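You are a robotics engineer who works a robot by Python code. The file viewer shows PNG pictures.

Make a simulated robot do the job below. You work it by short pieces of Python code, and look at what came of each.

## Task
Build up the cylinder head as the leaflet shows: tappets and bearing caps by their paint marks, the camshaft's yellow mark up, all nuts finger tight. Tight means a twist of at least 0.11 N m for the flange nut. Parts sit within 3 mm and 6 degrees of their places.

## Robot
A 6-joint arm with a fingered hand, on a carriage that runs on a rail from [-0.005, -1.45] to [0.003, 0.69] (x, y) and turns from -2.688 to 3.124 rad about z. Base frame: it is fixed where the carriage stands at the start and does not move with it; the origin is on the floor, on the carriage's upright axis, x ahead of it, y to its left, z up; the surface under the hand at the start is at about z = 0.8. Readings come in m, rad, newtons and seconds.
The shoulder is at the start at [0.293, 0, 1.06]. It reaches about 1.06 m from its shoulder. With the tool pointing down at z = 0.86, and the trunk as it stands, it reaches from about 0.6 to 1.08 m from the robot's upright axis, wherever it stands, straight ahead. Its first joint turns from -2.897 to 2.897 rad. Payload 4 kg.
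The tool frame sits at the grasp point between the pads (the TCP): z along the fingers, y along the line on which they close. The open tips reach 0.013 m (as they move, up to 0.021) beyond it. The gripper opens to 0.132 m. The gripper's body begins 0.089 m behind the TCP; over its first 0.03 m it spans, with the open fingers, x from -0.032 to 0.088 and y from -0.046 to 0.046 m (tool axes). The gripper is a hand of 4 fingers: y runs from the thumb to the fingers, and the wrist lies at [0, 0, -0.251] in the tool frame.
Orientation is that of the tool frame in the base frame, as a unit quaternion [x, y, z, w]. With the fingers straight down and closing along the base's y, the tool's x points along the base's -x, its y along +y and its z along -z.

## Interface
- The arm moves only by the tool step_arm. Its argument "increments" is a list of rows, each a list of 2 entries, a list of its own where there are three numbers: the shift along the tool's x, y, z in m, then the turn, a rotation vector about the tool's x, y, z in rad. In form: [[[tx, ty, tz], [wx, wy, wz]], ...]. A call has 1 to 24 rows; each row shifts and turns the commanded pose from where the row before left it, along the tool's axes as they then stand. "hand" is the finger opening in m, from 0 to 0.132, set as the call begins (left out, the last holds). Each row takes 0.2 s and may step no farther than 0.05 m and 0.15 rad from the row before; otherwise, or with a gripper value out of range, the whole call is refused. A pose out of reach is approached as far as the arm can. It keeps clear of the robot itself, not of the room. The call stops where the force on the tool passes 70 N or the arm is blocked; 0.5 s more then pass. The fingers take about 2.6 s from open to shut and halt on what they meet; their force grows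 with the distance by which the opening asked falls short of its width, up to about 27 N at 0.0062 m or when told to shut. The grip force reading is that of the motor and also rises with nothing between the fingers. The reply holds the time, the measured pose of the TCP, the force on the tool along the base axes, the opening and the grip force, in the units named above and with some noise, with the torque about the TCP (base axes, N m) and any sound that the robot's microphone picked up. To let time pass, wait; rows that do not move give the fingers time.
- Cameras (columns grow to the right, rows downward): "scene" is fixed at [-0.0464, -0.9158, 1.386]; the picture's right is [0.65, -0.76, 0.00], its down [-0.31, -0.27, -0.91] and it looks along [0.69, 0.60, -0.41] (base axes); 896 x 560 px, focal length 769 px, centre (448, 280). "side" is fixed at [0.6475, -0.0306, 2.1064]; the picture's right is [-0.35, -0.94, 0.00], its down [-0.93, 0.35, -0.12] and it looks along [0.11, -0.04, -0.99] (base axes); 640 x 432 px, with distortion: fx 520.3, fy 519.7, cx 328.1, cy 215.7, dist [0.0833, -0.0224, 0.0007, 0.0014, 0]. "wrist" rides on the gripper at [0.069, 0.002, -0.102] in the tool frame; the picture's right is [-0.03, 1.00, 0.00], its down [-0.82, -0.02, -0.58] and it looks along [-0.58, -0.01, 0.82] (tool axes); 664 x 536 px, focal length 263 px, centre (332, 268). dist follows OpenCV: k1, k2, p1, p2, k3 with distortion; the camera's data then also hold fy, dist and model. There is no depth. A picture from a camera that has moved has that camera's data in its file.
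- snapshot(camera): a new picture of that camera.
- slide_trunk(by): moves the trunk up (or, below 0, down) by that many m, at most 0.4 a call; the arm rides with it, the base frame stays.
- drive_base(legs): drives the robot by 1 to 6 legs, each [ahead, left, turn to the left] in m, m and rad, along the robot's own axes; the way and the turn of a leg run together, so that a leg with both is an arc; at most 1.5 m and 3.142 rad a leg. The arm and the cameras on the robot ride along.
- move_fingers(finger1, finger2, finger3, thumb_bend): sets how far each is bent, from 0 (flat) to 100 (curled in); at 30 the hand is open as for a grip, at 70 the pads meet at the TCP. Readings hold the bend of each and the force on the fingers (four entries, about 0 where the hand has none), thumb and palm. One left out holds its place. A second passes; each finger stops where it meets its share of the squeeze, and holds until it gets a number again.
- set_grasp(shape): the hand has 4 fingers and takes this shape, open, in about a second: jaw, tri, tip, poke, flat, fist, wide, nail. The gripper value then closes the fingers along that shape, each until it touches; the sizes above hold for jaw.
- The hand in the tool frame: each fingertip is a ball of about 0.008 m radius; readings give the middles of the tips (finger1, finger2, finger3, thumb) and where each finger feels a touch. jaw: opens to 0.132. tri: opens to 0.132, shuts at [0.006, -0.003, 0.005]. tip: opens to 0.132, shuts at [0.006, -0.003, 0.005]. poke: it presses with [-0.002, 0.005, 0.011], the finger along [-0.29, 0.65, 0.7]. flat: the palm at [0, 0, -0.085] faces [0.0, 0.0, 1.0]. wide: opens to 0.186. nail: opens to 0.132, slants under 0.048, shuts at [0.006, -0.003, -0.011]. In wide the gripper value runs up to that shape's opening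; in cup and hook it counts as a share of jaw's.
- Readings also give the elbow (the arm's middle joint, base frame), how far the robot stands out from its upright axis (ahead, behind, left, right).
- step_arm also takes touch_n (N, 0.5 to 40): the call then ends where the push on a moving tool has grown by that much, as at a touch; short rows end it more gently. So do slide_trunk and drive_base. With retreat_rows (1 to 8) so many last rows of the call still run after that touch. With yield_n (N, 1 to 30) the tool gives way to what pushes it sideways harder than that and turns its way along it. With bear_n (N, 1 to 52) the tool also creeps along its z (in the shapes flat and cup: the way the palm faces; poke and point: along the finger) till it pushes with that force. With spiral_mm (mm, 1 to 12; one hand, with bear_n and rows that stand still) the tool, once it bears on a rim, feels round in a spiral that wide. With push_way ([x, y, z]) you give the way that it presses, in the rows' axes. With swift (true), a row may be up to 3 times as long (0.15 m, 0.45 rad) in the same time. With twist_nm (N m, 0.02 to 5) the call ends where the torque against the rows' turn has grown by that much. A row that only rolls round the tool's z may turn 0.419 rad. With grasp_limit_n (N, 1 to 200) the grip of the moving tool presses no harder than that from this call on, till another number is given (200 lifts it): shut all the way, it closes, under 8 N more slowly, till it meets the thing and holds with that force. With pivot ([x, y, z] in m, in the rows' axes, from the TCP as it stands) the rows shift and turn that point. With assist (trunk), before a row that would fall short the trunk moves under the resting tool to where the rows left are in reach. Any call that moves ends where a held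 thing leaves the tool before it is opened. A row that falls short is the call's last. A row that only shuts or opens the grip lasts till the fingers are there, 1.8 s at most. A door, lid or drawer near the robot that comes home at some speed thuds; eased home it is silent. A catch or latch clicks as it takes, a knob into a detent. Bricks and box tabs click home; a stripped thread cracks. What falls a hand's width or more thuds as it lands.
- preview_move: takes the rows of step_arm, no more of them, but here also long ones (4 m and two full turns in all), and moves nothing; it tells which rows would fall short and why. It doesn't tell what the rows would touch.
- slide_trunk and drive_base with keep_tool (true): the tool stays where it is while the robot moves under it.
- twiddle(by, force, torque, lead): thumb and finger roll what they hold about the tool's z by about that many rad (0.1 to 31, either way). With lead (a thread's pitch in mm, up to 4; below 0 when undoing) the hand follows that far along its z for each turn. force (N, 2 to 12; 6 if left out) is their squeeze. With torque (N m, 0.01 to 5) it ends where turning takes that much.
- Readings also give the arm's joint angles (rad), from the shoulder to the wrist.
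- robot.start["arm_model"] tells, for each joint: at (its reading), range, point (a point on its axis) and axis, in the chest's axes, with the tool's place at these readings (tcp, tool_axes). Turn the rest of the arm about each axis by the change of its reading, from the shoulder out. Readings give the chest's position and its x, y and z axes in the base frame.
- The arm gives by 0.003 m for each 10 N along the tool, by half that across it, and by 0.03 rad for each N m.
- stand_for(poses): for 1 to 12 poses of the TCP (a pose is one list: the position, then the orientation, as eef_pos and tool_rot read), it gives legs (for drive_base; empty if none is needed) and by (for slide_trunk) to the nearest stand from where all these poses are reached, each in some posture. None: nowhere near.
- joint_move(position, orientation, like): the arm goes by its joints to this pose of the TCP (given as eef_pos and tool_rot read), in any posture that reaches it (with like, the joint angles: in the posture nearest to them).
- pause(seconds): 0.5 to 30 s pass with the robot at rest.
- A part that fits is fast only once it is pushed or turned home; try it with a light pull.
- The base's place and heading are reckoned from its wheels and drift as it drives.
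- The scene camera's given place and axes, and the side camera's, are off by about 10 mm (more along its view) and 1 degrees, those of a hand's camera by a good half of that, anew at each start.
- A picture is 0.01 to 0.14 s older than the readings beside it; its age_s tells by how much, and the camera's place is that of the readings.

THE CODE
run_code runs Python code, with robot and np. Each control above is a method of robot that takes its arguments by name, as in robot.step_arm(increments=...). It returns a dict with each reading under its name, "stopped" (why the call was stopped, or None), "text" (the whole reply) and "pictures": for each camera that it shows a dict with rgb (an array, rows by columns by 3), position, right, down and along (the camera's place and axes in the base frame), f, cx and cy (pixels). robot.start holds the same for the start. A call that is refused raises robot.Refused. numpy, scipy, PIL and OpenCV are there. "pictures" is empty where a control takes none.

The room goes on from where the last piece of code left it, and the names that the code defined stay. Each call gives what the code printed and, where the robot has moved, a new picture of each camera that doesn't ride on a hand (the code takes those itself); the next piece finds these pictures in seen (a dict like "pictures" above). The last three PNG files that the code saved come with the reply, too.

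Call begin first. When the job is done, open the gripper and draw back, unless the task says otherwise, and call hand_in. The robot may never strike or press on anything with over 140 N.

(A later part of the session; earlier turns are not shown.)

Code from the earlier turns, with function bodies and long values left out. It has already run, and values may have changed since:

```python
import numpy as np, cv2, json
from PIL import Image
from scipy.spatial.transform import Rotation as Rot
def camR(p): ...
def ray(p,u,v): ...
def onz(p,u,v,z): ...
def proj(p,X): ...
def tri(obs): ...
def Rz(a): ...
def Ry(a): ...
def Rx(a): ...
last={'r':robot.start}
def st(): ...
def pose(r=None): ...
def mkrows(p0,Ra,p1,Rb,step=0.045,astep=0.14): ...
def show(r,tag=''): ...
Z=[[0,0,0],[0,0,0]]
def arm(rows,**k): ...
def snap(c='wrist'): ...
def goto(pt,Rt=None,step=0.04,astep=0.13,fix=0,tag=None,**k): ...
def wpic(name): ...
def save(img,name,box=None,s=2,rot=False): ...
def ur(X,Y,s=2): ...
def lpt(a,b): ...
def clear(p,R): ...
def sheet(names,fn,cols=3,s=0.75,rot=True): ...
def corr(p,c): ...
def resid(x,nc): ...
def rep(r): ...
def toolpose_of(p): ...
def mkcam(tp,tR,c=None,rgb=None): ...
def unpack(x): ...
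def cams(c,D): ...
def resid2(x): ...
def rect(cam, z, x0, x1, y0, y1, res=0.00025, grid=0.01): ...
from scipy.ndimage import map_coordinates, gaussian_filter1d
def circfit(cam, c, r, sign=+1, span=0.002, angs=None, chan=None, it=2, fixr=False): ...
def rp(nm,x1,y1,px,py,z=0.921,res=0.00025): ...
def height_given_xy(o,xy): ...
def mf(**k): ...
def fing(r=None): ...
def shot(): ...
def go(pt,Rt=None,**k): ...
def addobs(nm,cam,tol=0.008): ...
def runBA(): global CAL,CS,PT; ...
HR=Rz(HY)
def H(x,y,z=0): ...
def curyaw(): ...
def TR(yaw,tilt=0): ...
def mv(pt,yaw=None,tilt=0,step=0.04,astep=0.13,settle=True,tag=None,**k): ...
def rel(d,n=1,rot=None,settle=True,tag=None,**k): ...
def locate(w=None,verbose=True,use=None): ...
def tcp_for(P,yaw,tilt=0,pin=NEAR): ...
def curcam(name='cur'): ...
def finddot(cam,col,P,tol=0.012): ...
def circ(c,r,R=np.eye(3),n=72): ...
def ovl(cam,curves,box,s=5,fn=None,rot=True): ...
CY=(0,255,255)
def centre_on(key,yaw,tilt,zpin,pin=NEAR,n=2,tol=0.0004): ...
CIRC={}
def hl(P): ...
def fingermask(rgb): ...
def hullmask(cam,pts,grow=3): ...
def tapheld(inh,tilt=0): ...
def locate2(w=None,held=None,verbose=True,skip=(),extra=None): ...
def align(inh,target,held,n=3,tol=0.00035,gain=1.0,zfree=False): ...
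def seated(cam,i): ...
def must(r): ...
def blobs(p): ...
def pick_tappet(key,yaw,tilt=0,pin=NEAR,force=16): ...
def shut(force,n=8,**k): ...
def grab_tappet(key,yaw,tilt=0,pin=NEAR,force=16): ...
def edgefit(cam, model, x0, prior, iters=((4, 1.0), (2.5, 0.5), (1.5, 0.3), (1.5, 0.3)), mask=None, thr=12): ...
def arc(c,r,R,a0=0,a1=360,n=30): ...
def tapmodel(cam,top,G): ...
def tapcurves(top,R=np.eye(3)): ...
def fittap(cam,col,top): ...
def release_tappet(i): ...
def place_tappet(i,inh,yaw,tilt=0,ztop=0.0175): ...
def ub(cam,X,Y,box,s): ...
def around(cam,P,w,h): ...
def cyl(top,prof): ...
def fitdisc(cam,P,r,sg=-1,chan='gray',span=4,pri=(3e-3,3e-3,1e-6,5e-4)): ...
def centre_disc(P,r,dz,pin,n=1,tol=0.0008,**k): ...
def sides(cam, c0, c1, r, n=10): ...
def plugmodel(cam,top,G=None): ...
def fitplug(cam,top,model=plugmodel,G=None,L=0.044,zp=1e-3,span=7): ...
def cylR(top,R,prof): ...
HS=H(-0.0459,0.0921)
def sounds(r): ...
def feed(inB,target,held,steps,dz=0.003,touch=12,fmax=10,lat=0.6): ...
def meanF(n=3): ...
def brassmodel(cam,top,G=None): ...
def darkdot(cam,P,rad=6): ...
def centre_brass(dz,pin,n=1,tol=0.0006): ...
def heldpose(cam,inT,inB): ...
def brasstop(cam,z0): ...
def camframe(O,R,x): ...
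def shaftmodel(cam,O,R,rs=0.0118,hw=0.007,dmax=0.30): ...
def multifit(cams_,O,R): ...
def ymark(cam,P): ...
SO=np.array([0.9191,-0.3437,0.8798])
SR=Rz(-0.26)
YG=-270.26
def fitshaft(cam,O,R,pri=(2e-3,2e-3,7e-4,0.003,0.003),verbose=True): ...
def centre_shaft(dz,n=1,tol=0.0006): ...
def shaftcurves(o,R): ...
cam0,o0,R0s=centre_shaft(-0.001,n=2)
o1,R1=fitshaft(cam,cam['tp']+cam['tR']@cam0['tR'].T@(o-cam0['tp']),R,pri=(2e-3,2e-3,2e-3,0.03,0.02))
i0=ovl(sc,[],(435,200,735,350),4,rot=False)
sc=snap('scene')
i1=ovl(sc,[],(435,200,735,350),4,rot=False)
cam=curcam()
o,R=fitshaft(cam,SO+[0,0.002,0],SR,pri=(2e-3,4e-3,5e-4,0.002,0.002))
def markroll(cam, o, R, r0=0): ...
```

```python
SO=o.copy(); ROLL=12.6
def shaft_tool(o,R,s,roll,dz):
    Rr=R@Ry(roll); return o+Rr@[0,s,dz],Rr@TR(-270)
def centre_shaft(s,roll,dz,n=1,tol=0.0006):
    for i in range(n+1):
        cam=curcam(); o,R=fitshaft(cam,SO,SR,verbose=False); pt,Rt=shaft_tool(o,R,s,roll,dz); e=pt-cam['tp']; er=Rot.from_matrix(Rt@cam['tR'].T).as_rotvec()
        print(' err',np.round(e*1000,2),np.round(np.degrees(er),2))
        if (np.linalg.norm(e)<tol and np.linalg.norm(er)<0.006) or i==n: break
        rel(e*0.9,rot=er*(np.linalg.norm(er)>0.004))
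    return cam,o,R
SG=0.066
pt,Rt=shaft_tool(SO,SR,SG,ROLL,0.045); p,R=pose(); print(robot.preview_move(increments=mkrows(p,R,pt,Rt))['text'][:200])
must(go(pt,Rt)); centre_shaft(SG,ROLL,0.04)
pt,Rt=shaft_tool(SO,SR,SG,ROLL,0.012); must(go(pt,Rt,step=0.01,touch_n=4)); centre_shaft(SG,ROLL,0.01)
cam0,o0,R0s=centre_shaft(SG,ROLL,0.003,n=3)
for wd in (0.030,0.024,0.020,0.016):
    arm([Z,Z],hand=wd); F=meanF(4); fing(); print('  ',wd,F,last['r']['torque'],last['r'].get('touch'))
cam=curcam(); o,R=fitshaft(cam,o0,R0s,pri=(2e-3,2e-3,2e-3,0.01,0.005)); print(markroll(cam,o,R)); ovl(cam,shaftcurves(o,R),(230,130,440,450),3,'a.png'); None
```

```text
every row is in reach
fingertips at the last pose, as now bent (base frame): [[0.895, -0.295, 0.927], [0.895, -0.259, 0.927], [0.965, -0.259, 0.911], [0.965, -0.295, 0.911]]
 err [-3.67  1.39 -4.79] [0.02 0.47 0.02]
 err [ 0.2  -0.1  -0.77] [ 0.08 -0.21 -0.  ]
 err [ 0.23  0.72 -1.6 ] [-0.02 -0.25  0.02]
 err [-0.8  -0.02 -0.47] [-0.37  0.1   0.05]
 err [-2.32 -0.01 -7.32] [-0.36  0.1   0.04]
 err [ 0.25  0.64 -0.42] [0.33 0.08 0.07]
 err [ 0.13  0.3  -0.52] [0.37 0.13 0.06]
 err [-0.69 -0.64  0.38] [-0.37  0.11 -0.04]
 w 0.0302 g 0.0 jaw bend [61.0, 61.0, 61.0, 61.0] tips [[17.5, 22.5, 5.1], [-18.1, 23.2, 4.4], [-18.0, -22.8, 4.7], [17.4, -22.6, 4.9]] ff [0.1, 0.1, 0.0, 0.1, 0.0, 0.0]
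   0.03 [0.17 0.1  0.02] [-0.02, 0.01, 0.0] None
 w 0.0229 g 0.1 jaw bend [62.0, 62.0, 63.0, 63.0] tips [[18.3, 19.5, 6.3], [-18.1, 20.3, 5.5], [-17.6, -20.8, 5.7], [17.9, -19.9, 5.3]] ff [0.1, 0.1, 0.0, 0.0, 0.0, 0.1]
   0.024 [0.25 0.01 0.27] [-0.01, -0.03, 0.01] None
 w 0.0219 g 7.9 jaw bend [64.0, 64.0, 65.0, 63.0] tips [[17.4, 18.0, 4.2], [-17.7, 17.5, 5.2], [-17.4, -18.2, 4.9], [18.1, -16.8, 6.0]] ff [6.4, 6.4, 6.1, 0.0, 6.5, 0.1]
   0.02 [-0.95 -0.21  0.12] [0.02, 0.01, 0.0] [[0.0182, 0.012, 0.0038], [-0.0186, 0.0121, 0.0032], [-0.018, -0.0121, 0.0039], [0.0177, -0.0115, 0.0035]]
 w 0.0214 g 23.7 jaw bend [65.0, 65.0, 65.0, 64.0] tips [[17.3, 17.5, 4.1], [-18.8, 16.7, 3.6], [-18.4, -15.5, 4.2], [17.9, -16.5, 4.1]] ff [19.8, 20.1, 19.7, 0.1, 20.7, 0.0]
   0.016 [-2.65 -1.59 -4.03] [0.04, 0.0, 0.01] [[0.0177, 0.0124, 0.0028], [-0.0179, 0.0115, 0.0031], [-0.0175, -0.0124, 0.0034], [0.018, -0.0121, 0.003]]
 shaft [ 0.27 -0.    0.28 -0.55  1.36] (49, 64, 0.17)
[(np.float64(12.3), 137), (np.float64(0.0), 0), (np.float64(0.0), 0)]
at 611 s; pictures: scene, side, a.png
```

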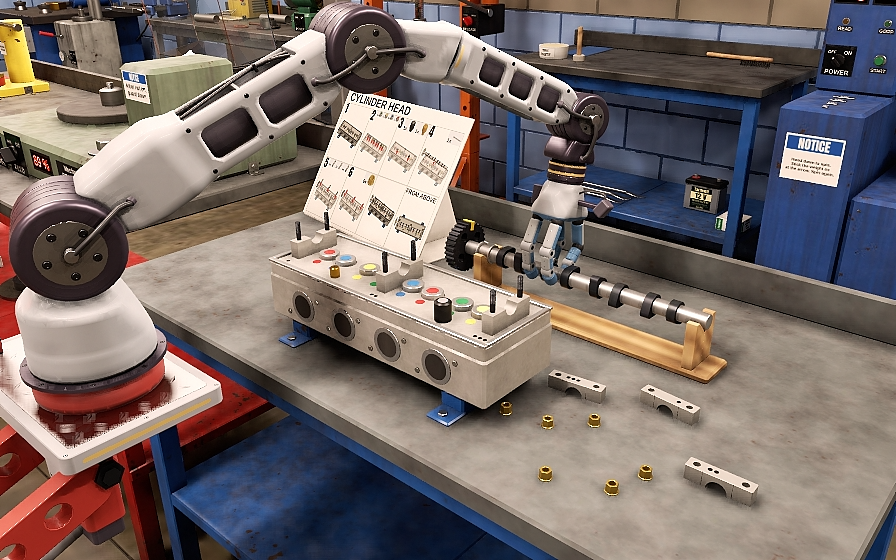

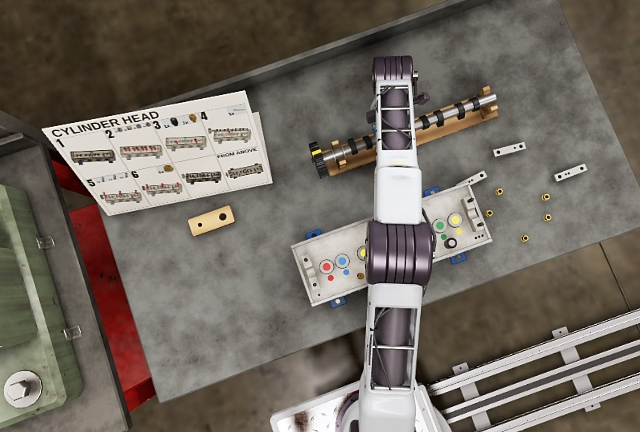

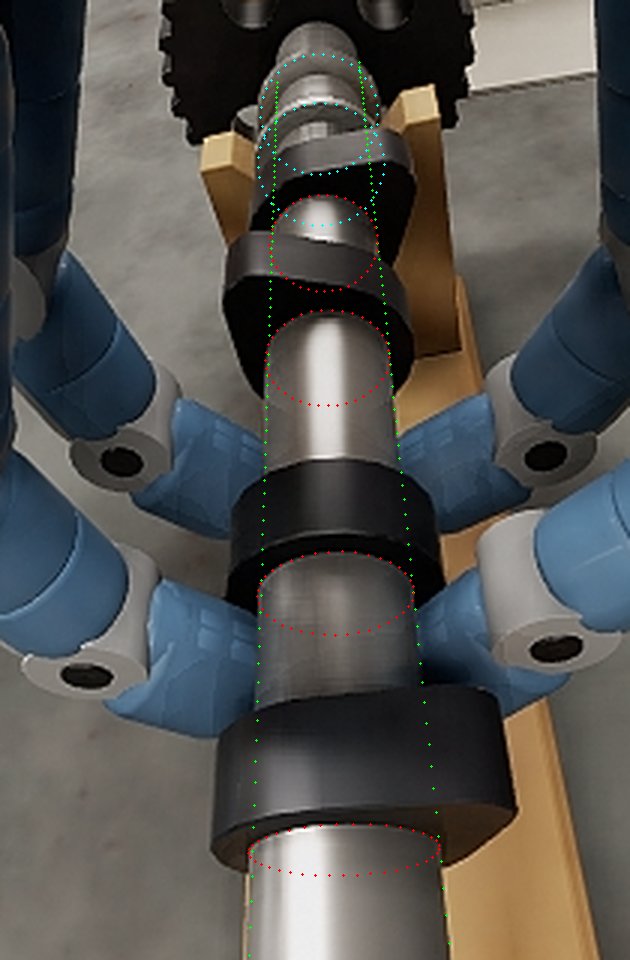

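```python
inO=cam['tR'].T@(o-cam['tp']); inR=cam['tR'].T@R
def shaft_inhand(cam=None,verbose=True):
    global inO,inR
    cam=cam or curcam(); o,R=fitshaft(cam,cam['tp']+cam['tR']@inO,cam['tR']@inR,pri=(2e-3,2e-3,2e-3,0.02,0.01),verbose=verbose)
    inO=cam['tR'].T@(o-cam['tp']); inR=cam['tR'].T@R
    if verbose: print('  grip pt in tool',np.round((inO+inR[:,1]*SG)*1000,2),'axis',np.round(inR[:,1],4),'world axis',np.round(R[:,1],4))
    return cam,o,R
for i in range(5):
    r=rel([0,0,0.003],settle=False); F=meanF(3); print(pose()[0],F,last['r']['torque'],last['r']['finger forces'],last['r']['width'])
cam,o,R=shaft_inhand()
r=robot.pause(seconds=3); last['r']=r; print(r['mean force'],r['torque']); cam,o,R=shaft_inhand()
sc=snap('scene'); ovl(sc,[],(435,200,735,350),4,'a.png',rot=False); None
```

```text
[ 0.9202 -0.2754  0.8828] [-0.28 -0.41 -9.16] [-0.03, 0.0, 0.05] [19.3, 20.3, 20.7, 0.0, 22.1, 0.1] 0.0216
[ 0.9195 -0.2739  0.8848] [ -0.42   0.3  -15.07] [-0.1, -0.01, 0.03] [19.0, 19.9, 20.5, 0.0, 21.8, 0.0] 0.0215
[ 0.9208 -0.2738  0.8917] [  0.37   0.26 -16.85] [-0.21, -0.02, 0.01] [19.4, 17.5, 19.8, 0.0, 20.6, 0.0] 0.0216
[ 0.9194 -0.2743  0.8945] [  0.04  -0.01 -16.67] [-0.23, 0.02, -0.02] [19.2, 17.3, 19.6, 0.0, 20.6, 0.0] 0.0216
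[ 0.9197 -0.2743  0.8964] [ -0.04   0.   -16.5 ] [-0.26, 0.0, -0.02] [19.3, 17.7, 19.9, 0.1, 20.5, 0.0] 0.0216
 shaft [0.55 0.28 0.44 5.14 3.07] (22, 39, 0.3)
  grip pt in tool [ 0.28 -0.08  0.1 ] axis [-1.      0.0027  0.0019] world axis [-0.0013  1.      0.0047]
[-0.02, 0.02, -16.8] [-0.22, -0.02, 0.02]
 shaft [-0.09  0.01 -0.27  6.7   1.62] (18, 40, 0.49)
  grip pt in tool [ 0.27  0.15 -0.02] axis [-1.      0.0057 -0.0043] world axis [-0.0029  0.9999  0.0114]
at 621 s; pictures: scene, side, a.png
```

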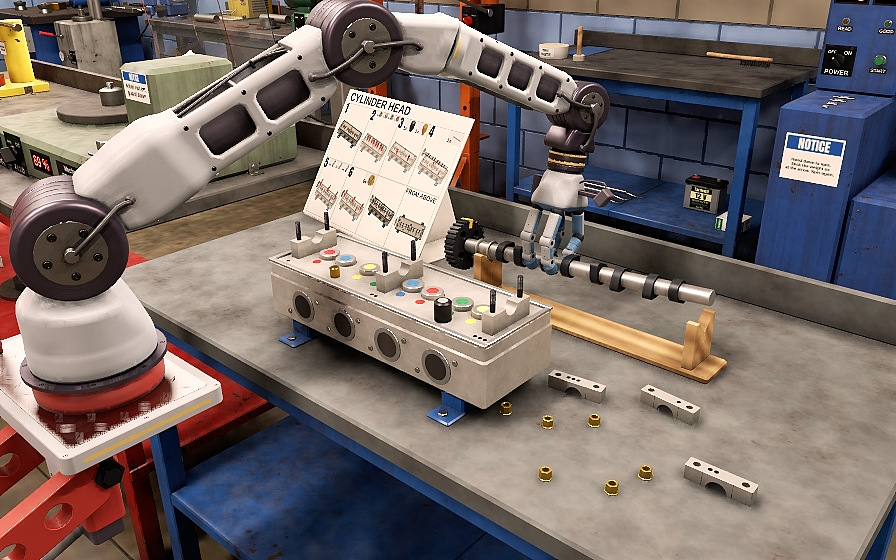

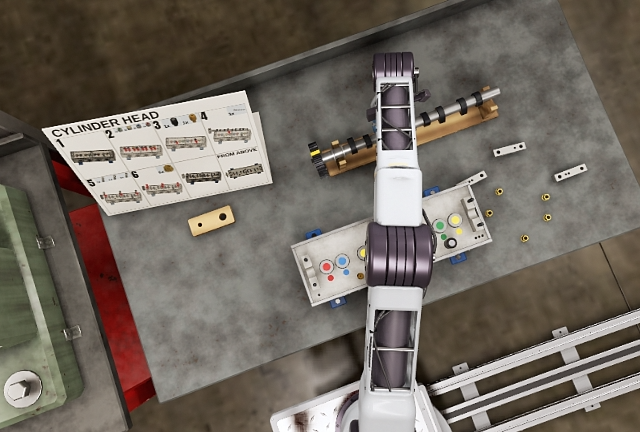

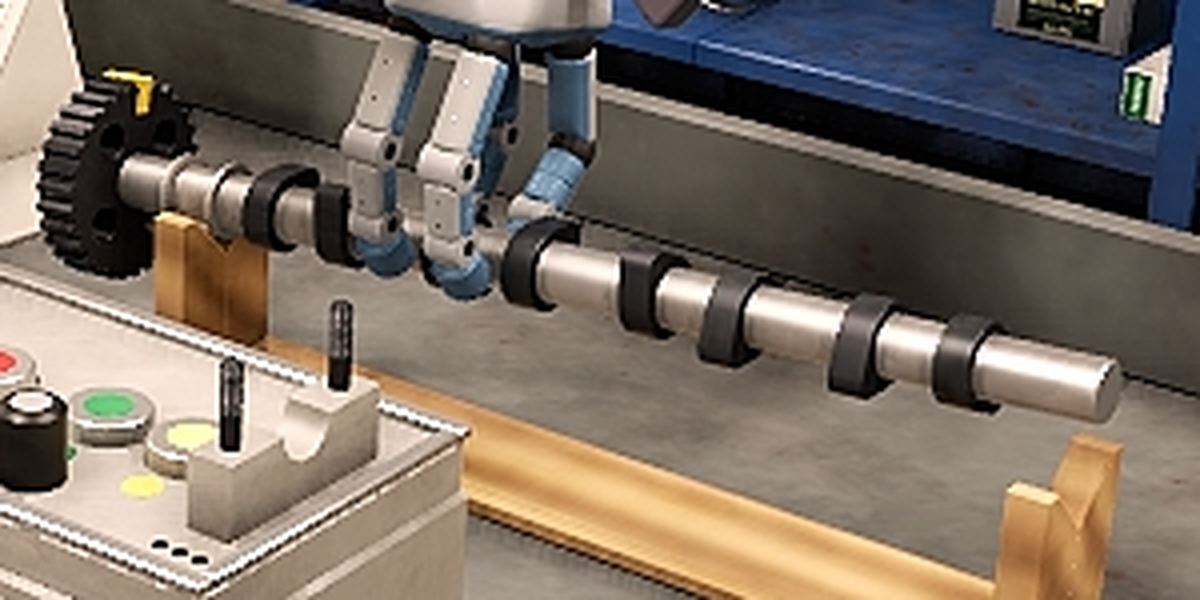

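```python
def shaft_inhand(cam=None,verbose=True,pitches=(0,)):
    global inO,inR
    cam=cam or curcam(); best=None; O=cam['tp']+cam['tR']@inO; R=cam['tR']@inR; G_=O+R[:,1]*SG; mask=fingermask(cam['rgb'])
    for pc in pitches:
        R1=R@Rx(pc); O1=G_-R1[:,1]*SG
        x,q=edgefit(cam,shaftmodel(cam,O1,R1,0.01195),np.zeros(5),[2e-3,2e-3,2e-3,0.02,0.01],mask=mask,iters=((4,1.5),(2.5,0.8),(2,0.5),(1.5,0.3)))
        if best is None or q[0]>best[0][0]: best=(q,camframe(O1,R1,x))
    o,R=best[1]; inO=cam['tR'].T@(o-cam['tp']); inR=cam['tR'].T@R
    if verbose: print('  fit',best[0],'grip pt in tool',np.round((inO+inR[:,1]*SG)*1000,2),'axis',np.round(inR[:,1],4),'world axis',np.round(R[:,1],4))
    return cam,o,R
cam,o,R=shaft_inhand(pitches=(0,-1,-2,-3,-4))
r=robot.pause(seconds=5); last['r']=r; print(r['mean force'],r['torque']); cam,o,R=shaft_inhand(); print(markroll(cam,o,R))
sc2=snap('scene'); a=cv2.cvtColor(sc['rgb'],cv2.COLOR_RGB2GRAY).astype(np.float32); b=cv2.cvtColor(sc2['rgb'],cv2.COLOR_RGB2GRAY).astype(np.float32)
print(cv2.phaseCorrelate(a[272:304,650:718],b[272:304,650:718]))
ovl(cam,shaftcurves(o,R),(230,130,440,450),3,'a.png'); None
```

```text
fit (54, 61, 0.11) grip pt in tool [ 0.37 -0.38  1.73] axis [-0.9969 -0.0108  0.0783] world axis [-0.0047  0.9973 -0.0729]
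[-0.01, -0.02, -16.7] [-0.25, 0.02, 0.0]
  fit (50, 64, 0.16) grip pt in tool [ 0.52 -0.53  1.46] axis [-0.9964 -0.0093  0.0838] world axis [-0.0074  0.9969 -0.0779]
[(np.float64(12.5), 139), (np.float64(12.8), 143), (np.float64(12.8), 145)]
((0.2531150227930681, -0.5168765232846475), 0.9349846823347939)
at 626 s; pictures: scene, side, a.png
```

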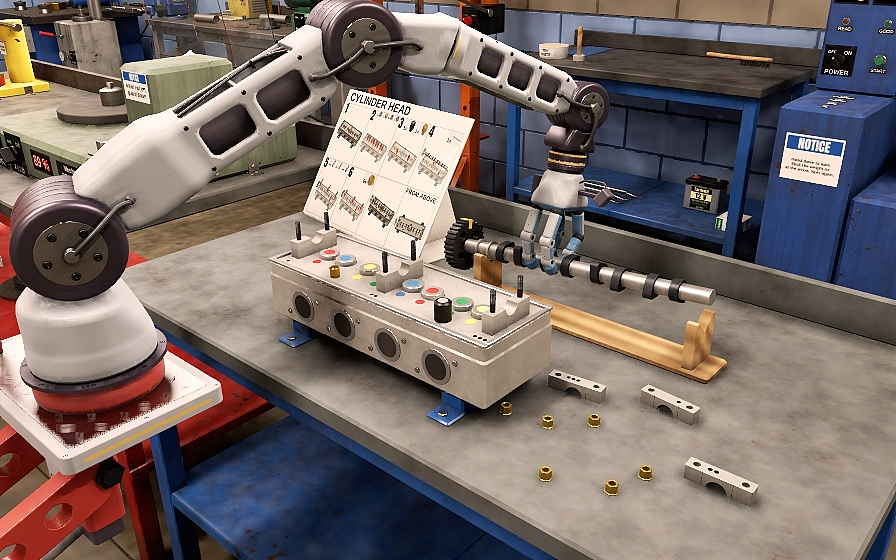

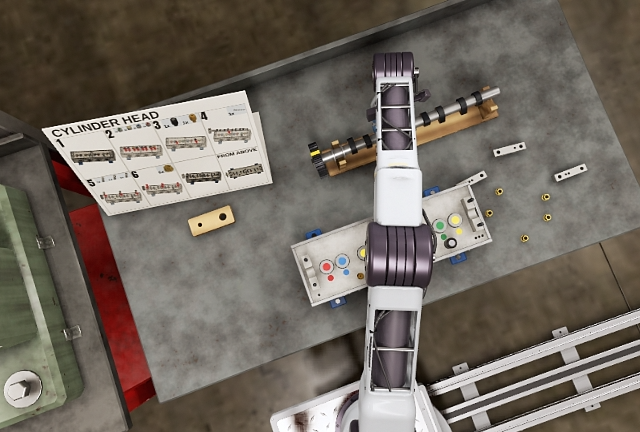

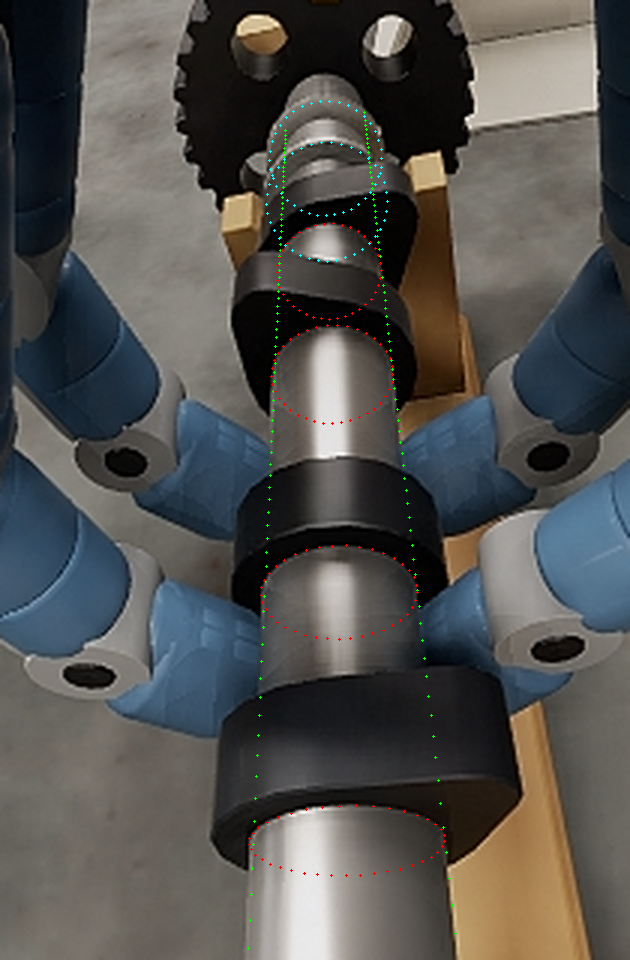

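```python
fing(); print(last['r'].get('touch'))
rollin=12.7
inR=inR@Ry(rollin)   # now the frame's z points to the mark
def shaft_goto(oT,RT,cam=None,step=0.015,astep=0.05,**k):
    tp,tR=(cam['tp'],cam['tR']) if cam else pose()
    Rt=RT@inR.T; pt=oT-Rt@inO
    rows=mkrows(tp,tR,pt,Rt,step,astep)+[Z]
    while rows:
        r=arm(rows[:24],**k); rows=rows[24:]
        if r['stopped']: show(r,'STOP'); break
    return r
shaft_goto(SO+[0,0,0.018],SR,cam,step=0.004,astep=0.03,touch_n=6)
for i in range(3):
    cam,o,R=shaft_inhand(); print(last['r']['time'],o,markroll(cam,o,R)[0]); r=robot.pause(seconds=8); last['r']=r
cam,o,R=shaft_inhand(); fing(); print(last['r'].get('touch'),last['r']['torque'])
```

```text
w 0.0209 g 21.0 jaw bend [66.0, 65.0, 65.0, 64.0] tips [[18.7, 15.9, 3.1], [-18.6, 16.4, 4.5], [-18.3, -16.0, 5.0], [18.0, -16.9, 3.7]] ff [17.1, 17.1, 19.0, 0.1, 18.4, 0.1]
[[0.0187, 0.0122, 0.0017], [-0.0185, 0.0108, 0.0059], [-0.0183, -0.0128, 0.0051], [0.0175, -0.0114, 0.002]]
  fit (56, 62, 0.13) grip pt in tool [ 0.21 -0.53  2.39] axis [-0.9916 -0.0074  0.1295] world axis [-0.0008  0.999  -0.0453]
628.1 [ 0.9189 -0.3425  0.9012] (np.float64(-0.4), 137)
  fit (49, 56, 0.1) grip pt in tool [ 0.15 -0.44  2.43] axis [-0.9909 -0.0102  0.1342] world axis [ 0.0004  0.9987 -0.0501]
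636.1 [ 0.9189 -0.3422  0.9015] (np.float64(-0.4), 134)
  fit (48, 56, 0.12) grip pt in tool [ 0.14 -0.46  2.43] axis [-0.9908 -0.0105  0.1352] world axis [ 0.0008  0.9987 -0.0511]
644.1 [ 0.9189 -0.3422  0.9016] (np.float64(-0.6), 144)
  fit (48, 59, 0.11) grip pt in tool [ 0.25 -0.56  2.37] axis [-0.9902 -0.0079  0.1394] world axis [-0.0019  0.9985 -0.0554]
 w 0.0207 g 20.7 jaw bend [66.0, 65.0, 64.0, 64.0] tips [[18.7, 15.9, 3.1], [-18.6, 16.4, 4.5], [-18.3, -16.0, 5.0], [17.6, -17.4, 4.0]] ff [17.1, 16.0, 16.2, 0.0, 16.9, 0.0]
[[0.0175, 0.0105, 0.0024], [-0.0183, 0.0106, 0.0052], [-0.0182, -0.0142, 0.0052], [0.0181, -0.0119, 0.002]] [-0.22, 0.01, -0.01]
at 652 s; pictures: scene, side
```

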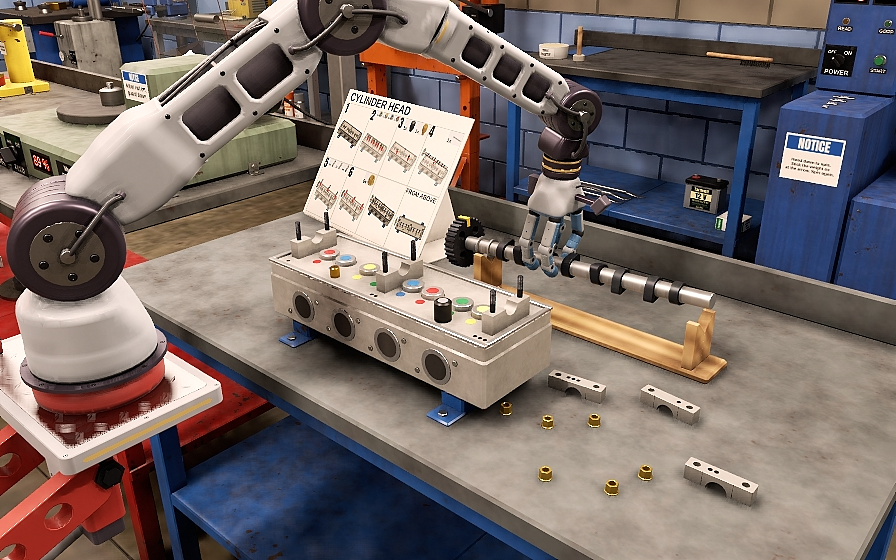

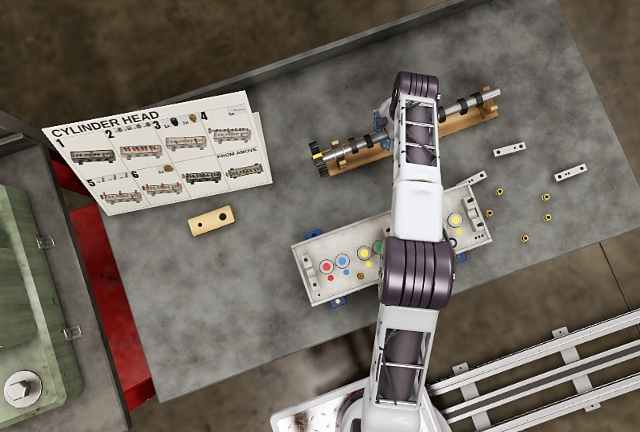

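```python
rel([0,-0.0018,0],settle=False)
for i in range(14):
    r=rel([0,0,-0.0025],settle=False); F=meanF(3); print(pose()[0],F,last['r']['torque'],sounds(r))
    if F[2]>-1.5: break
arm([Z,Z],hand=0.028); print(meanF()); arm([Z,Z],hand=0.056); must(rel([0,0,0.05],n=5,touch_n=4))
must(mv(pose()[0],YG))
cam=curcam(); o,R=fitshaft(cam,SO-[0,0.001,0],SR,pri=(2e-3,4e-3,5e-4,0.002,0.002)); print(o,markroll(cam,o,R)); SO=o.copy()
ovl(cam,shaftcurves(o,R),(230,130,440,450),2,'a.png'); None
```

```text
[ 0.9179 -0.2768  0.8979] [ -0.12  -0.26 -16.52] [-0.27, 0.01, 0.01] []
[ 0.9184 -0.2766  0.8949] [ -0.02  -0.15 -16.81] [-0.23, 0.0, -0.02] []
[ 0.919  -0.276   0.8931] [ -0.08   0.05 -16.7 ] [-0.24, 0.02, -0.03] []
[ 0.9187 -0.2771  0.8906] [  0.41   0.02 -16.14] [-0.18, 0.0, -0.06] []
[ 0.9192 -0.2767  0.8873] [  0.33   0.34 -15.37] [-0.1, 0.0, -0.04] []
[ 0.9202 -0.2751  0.8858] [  0.45  -0.41 -14.46] [0.05, -0.01, 0.0] []
[ 0.9188 -0.2775  0.8836] [ -0.06  -0.44 -14.18] [0.14, 0.05, -0.02] []
[ 0.9184 -0.2778  0.8822] [ -0.03   1.44 -11.78] [0.23, -0.05, -0.06] []
[ 0.9185 -0.2777  0.8818] [-0.47  0.94 -4.97] [0.21, -0.03, -0.02] []
[ 0.9182 -0.2778  0.8799] [-0.18 -0.13  1.36] [0.19, 0.0, -0.06] []
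[ 0.16 -0.02  0.21]
 shaft [-0.56 -1.25  0.18  0.43 -0.45] (67, 73, 0.12)
[ 0.9183 -0.3438  0.8801] [(np.float64(-0.2), 136), (np.float64(0.1), 140), (np.float64(0.1), 142)]
at 674 s; pictures: scene, side, a.png
```

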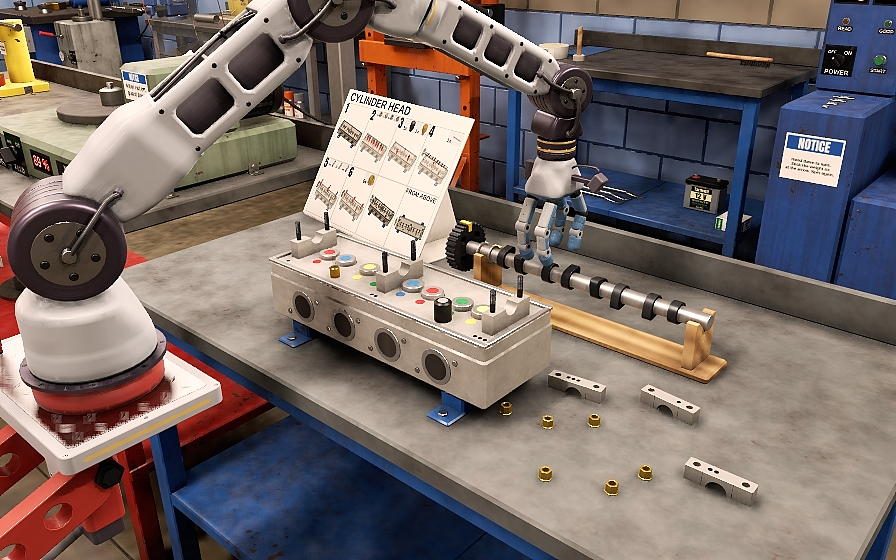

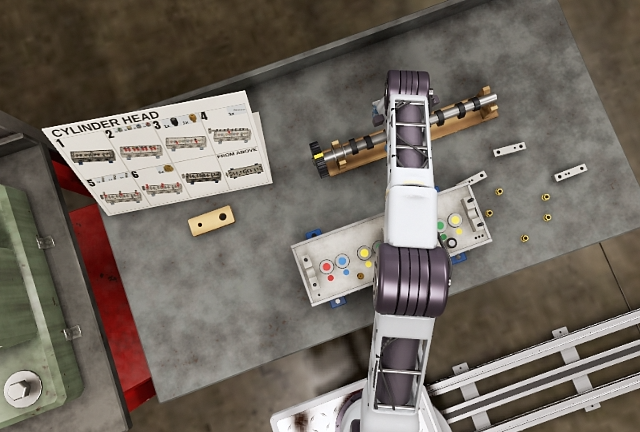

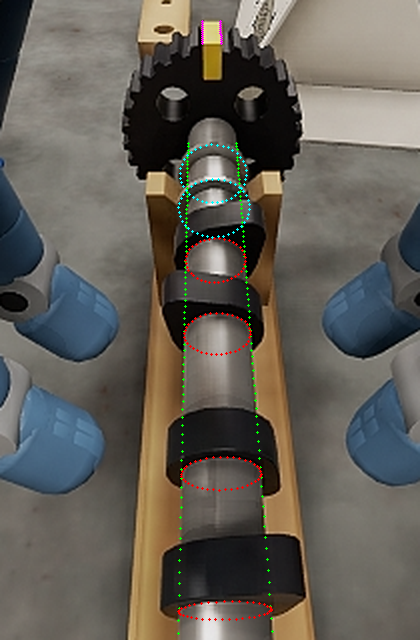

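```python
SO=np.array([0.9188,-0.3438,0.8800]); PT_=5.5
def shaft_tool(o,R,s,roll,dz):
    Rr=R@Ry(roll); Rt=Rr@TR(-270,PT_); return o+Rr@[0,s,dz]-Rt@[0,0,0.005],Rt
pt,Rt=shaft_tool(SO,SR,SG,0,0.035); must(go(pt,Rt)); centre_shaft(SG,0,0.03)
pt,Rt=shaft_tool(SO,SR,SG,0,0.005); must(go(pt,Rt,step=0.01,touch_n=4)); centre_shaft(SG,0,0.002)
cam0,o0,R0s=centre_shaft(SG,0,-0.0052,n=4)
for wd in (0.028,0.021,0.015):
    arm([Z,Z],hand=wd); F=meanF(4); print('  ',wd,F,last['r']['torque'],last['r']['finger forces'],last['r'].get('touch'))
inO=cam0['tR'].T@(o0-cam0['tp']); inR=cam0['tR'].T@R0s; cam,o,R=shaft_inhand()
for i in range(4):
    r=rel([0,0,0.004],settle=False); F=meanF(3); print(pose()[0],F,last['r']['torque'],last['r']['finger forces'],last['r']['width'])
cam,o,R=shaft_inhand(pitches=(0,-1,-2,-3)); print(o,markroll(cam,o,R),last['r'].get('touch'))
last['r']=robot.pause(seconds=6); cam,o,R=shaft_inhand(); fing(); print(last['r'].get('touch'))
ovl(cam,shaftcurves(o,R),(230,130,440,450),2,'a.png'); None
```

```text
err [-0.71  0.46 -4.39] [ 0.27 -0.16 -0.01]
 err [ 0.79  0.38 -0.37] [-0.02  0.26 -0.07]
 err [-0.4  -0.62 -3.9 ] [-0.35 -0.07 -0.05]
 err [ 0.23  0.34 -0.73] [ 0.25 -0.15 -0.02]
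 err [ 0.24  0.33 -7.92] [ 0.26 -0.15 -0.03]
 err [-0.31 -0.34  0.04] [ 0.26 -0.16 -0.03]
   0.028 [-0.19  0.11 -0.11] [0.01, 0.0, 0.0] [0.0, 0.0, 0.0, 0.1, 0.0, 0.0] None
   0.021 [-1.91  0.18  0.03] [0.03, 0.0, -0.03] [7.0, 5.9, 5.6, 0.0, 5.6, 0.0] [[0.0192, 0.0116, 0.002], [-0.0178, 0.0109, 0.0024], [-0.0181, -0.0108, 0.0021], [0.0176, -0.0122, 0.0016]]
   0.015 [-0.41  0.81 -7.06] [0.01, -0.01, -0.03] [21.8, 21.4, 20.8, 0.0, 21.6, 0.0] [[0.0187, 0.0114, 0.0014], [-0.0184, 0.0097, 0.0017], [-0.0182, -0.0107, 0.0021], [0.0179, -0.0117, 0.0017]]
  fit (60, 66, 0.12) grip pt in tool [ 0.88 -0.13 -2.16] axis [-0.9955  0.0007 -0.0944] world axis [0.0041 1.     0.001 ]
[ 0.9184 -0.2764  0.8795] [-0.09 -0.23 -9.97] [-0.16, 0.0, -0.04] [21.4, 21.8, 21.7, 0.0, 21.4, 0.0] 0.0221
[ 0.92   -0.2762  0.8871] [  0.04  -0.11 -16.79] [-0.19, -0.01, -0.01] [21.4, 21.8, 21.6, 0.0, 21.5, 0.0] 0.0221
[ 0.919  -0.2781  0.8909] [  0.01  -0.31 -16.67] [-0.23, -0.01, -0.03] [21.3, 21.9, 21.5, 0.0, 21.2, 0.0] 0.0221
[ 0.9189 -0.2762  0.8943] [ -0.19  -0.21 -16.74] [-0.24, 0.0, 0.0] [21.2, 21.9, 21.5, 0.0, 21.3, 0.0] 0.0221
  fit (57, 64, 0.12) grip pt in tool [ 0.71 -0.09 -2.13] axis [-0.9982  0.0029 -0.0596] world axis [ 0.0011  0.9993 -0.0372]
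[ 0.9196 -0.3426  0.8995] [(np.float64(0.0), 0), (np.float64(0.0), 0), (np.float64(0.0), 0)] [[0.0187, 0.0102, 0.0017], [-0.0183, 0.0106, 0.002], [-0.0179, -0.011, 0.0019], [0.0178, -0.0124, 0.0018]]
  fit (57, 65, 0.13) grip pt in tool [ 0.71 -0.09 -2.14] axis [-0.9982  0.0029 -0.0593] world axis [ 0.0012  0.9993 -0.0375]
 w 0.0221 g 27.3 jaw bend [66.0, 66.0, 67.0, 63.0] tips [[18.0, 16.2, 4.3], [-18.8, 15.8, 3.9], [-17.7, -14.4, 4.1], [17.8, -16.4, 2.8]] ff [21.1, 21.9, 21.5, 0.0, 21.3, 0.0]
[[0.0191, 0.0114, 0.0023], [-0.0176, 0.0105, 0.0022], [-0.018, -0.0106, 0.0021], [0.0183, -0.0127, 0.0015]]
at 698 s; pictures: scene, side, a.png
```

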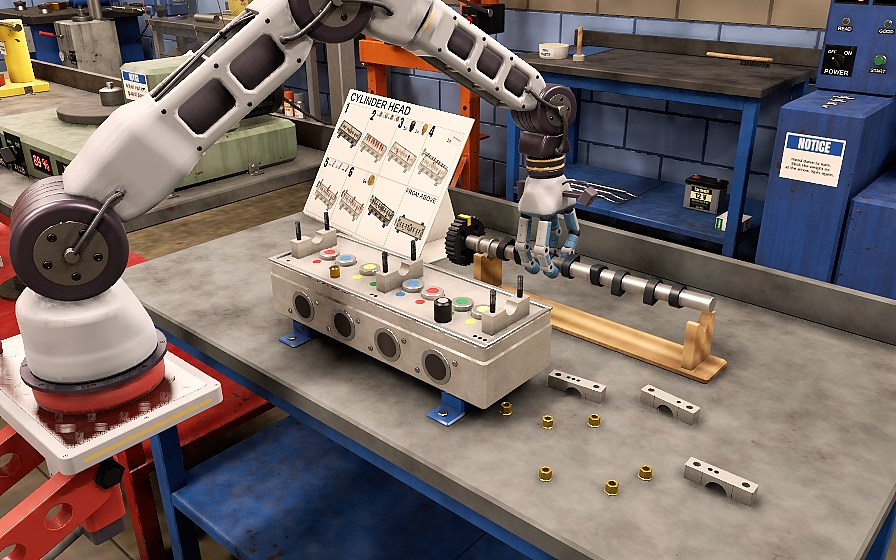

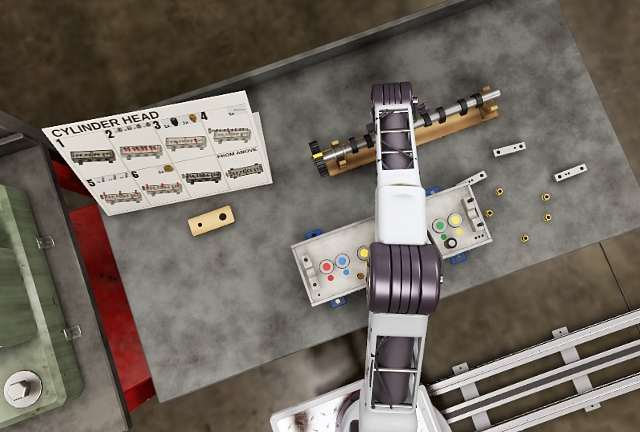

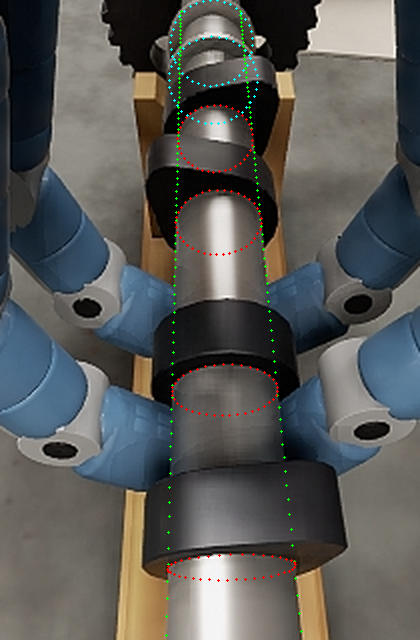

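```python
must(shaft_goto(SO+[0,0,0.035],SR,cam,step=0.005,astep=0.02)); cam,o,R=shaft_inhand()
must(shaft_goto(np.array([0.915,-0.3438,1.04]),SR,step=0.012)); cam,o,R=shaft_inhand(); print(last['r']['finger forces'])
CO=H(0,0,0.0276)
must(shaft_goto(np.array([0.80,-0.27,1.04]),SR,step=0.012)); 
must(shaft_goto(CO+[0,0,0.09],HR,step=0.012)); cam,o,R=shaft_inhand(); print(last['r']['finger forces'],last['r'].get('touch'))
def shaftheld():
    Rc=inR@Rx(-90); return np.vstack([circ(inO+inR[:,1]*y,0.02,Rc) for y in (0.0,0.19)])
CIRC['brass']=(HS+[0,0,0.016],0.0015,'dark'); CIRC.pop('brass')
for i in range(8): CIRC.pop(f'tap{i}',None)
cam=locate2(held=shaftheld()); cam,o,R=shaft_inhand(cam); print(hl(o)*1000,HR.T@R[:,1])
ovl(cam,shaftcurves(o,R)+[(circ(c,r),CY) for c,r,k in CIRC.values()],(180,20,490,450),3,'a.png'); None
```

```text
fit (56, 64, 0.12) grip pt in tool [ 0.72 -0.14 -2.19] axis [-0.9983  0.0008 -0.058 ] world axis [ 0.0094  1.     -0.0009]
  fit (57, 70, 0.13) grip pt in tool [ 0.69 -0.21 -2.42] axis [-0.9988  0.0029 -0.0479] world axis [ 0.0059  1.     -0.0069]
[21.2, 21.8, 21.4, 0.0, 21.3, 0.1]
  fit (58, 68, 0.13) grip pt in tool [ 0.61 -0.26 -2.79] axis [-0.9994  0.0014 -0.0339] world axis [ 0.0073  0.9999 -0.0119]
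[21.0, 22.0, 21.5, 0.0, 20.9, 0.1] [[0.0184, 0.0116, 0.0017], [-0.0171, 0.0102, 0.002], [-0.0177, -0.0109, 0.0015], [0.0174, -0.0113, 0.0009]]
 loc2 n 36 of 38 med 0.12 d [ 0.2198  0.5169 -0.0907  0.1664 -0.1083 -0.1162] tp [ 0.6687 -0.1157  1.0368]
  fit (58, 65, 0.13) grip pt in tool [ 0.61 -0.27 -2.8 ] axis [-0.9994  0.0015 -0.0338] world axis [ 0.0073  0.9999 -0.0119]
[ -1.0165   0.3197 121.0484] [ 0.0028  0.9999 -0.0119]
at 708 s; pictures: scene, side, a.png
```

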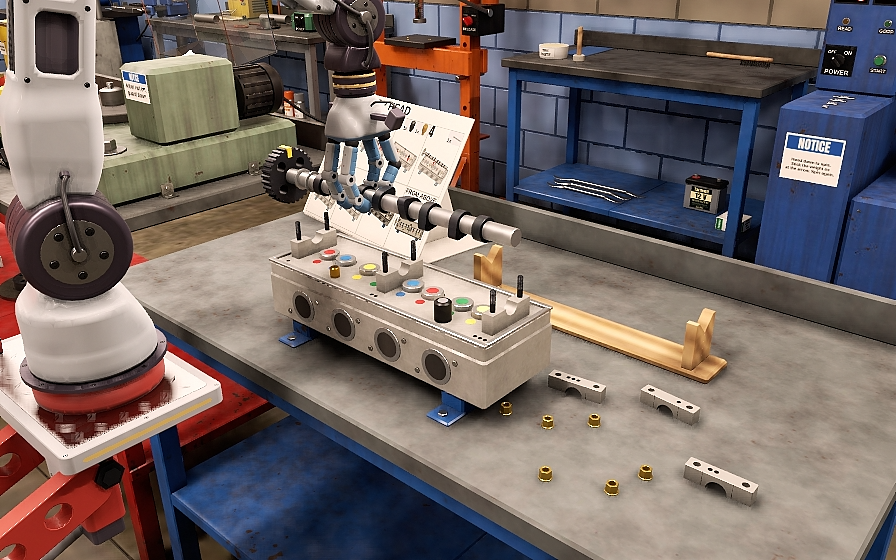

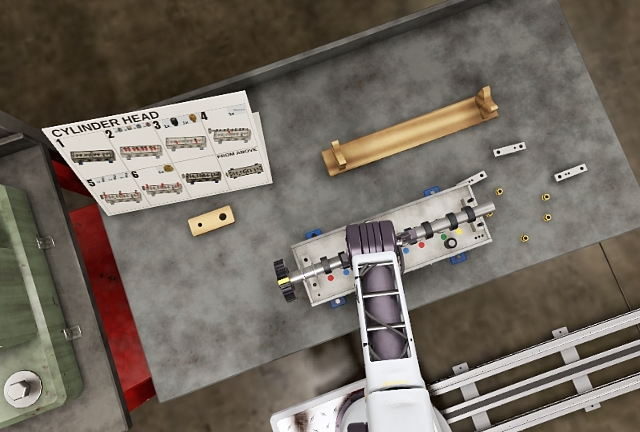

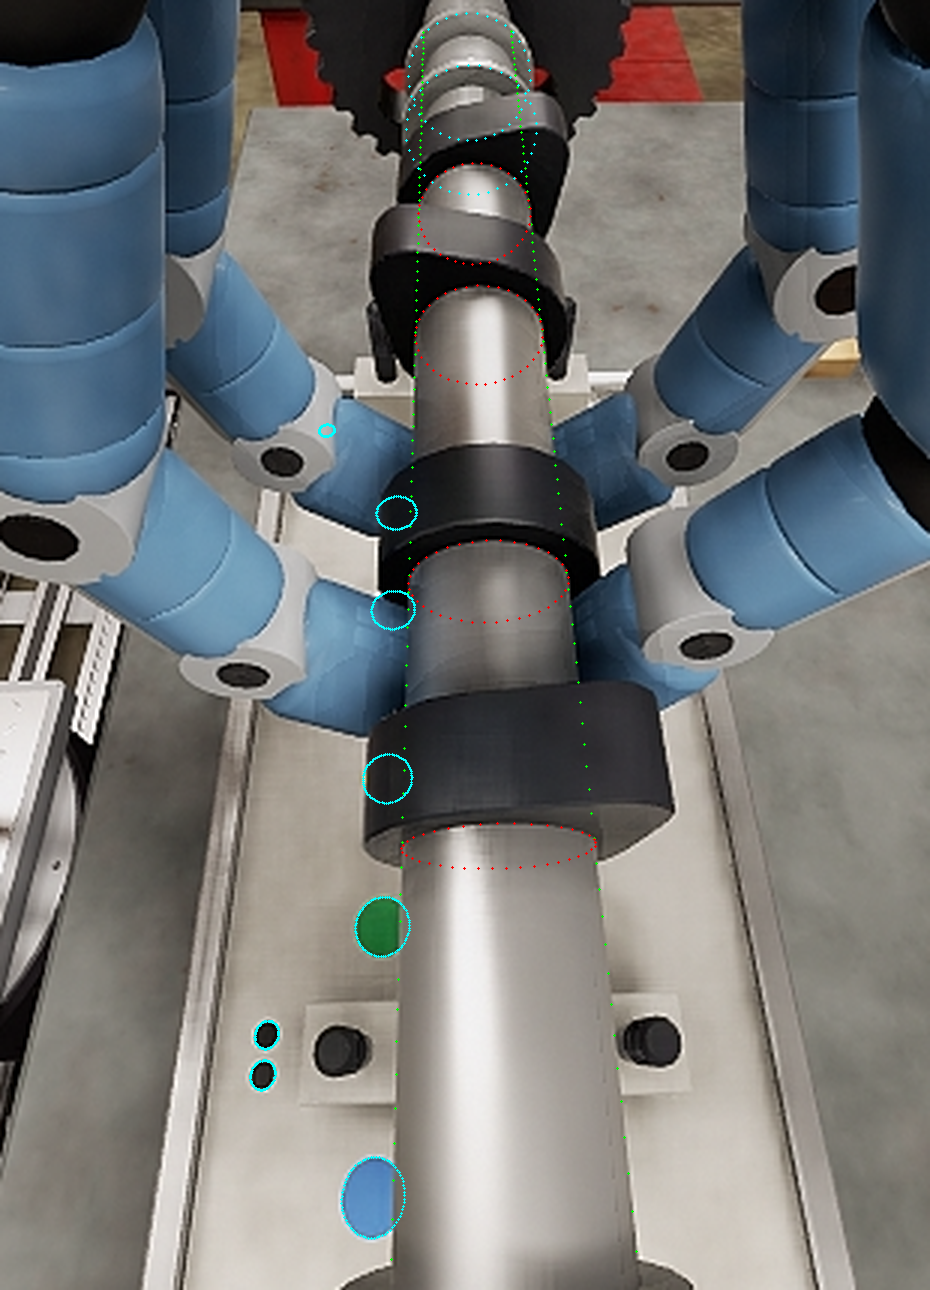

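```python
def shaft_align(dz,n=2,tol=0.0006):
    for i in range(n+1):
        cam=locate2(held=shaftheld(),verbose=False); cam,o,R=shaft_inhand(cam,verbose=False); a=HR.T@R[:,1]
        print(' shaft mid',np.round((hl(o)-[0,0,0.0276])*1000,2),'axis',np.round(a*1000,1),'n',cam['n'])
        if (np.linalg.norm(hl(o)-[0,0,0.0276+dz])<tol and abs(a[0])<0.004 and abs(a[2])<0.006) or i==n: break
        must(shaft_goto(CO+[0,0,dz],HR,cam,step=0.006,astep=0.02,touch_n=6))
    return cam,o,R
shaft_align(0.05,n=1); cam,o,R=shaft_align(0.02,n=3)
sc=snap('scene'); i0=ovl(sc,[],(250,170,560,350),4,'b.png',rot=False)
ovl(cam,shaftcurves(o,R)+[(circ(c,r),CY) for c,r,k in CIRC.values()],(200,20,470,450),2,'a.png'); None
```

```text
shaft mid [-1.03  0.32 93.4 ] axis [  2.8 999.9 -11.9] n 36
 shaft mid [-1.32 -0.03 50.45] axis [   2.4 1000.    -2.6] n 37
 shaft mid [-1.27 -0.06 50.48] axis [   2.4 1000.    -2.5] n 27
 shaft mid [ 1.42  0.18 19.95] axis [   0.5 1000.    -8.9] n 41
 shaft mid [-0.39 -0.25 19.55] axis [   1.2 1000.     2.5] n 41
 shaft mid [ 0.58  0.06 19.25] axis [  -0. 1000.    2.] n 41
at 713 s; pictures: scene, side, b.png, a.png
```

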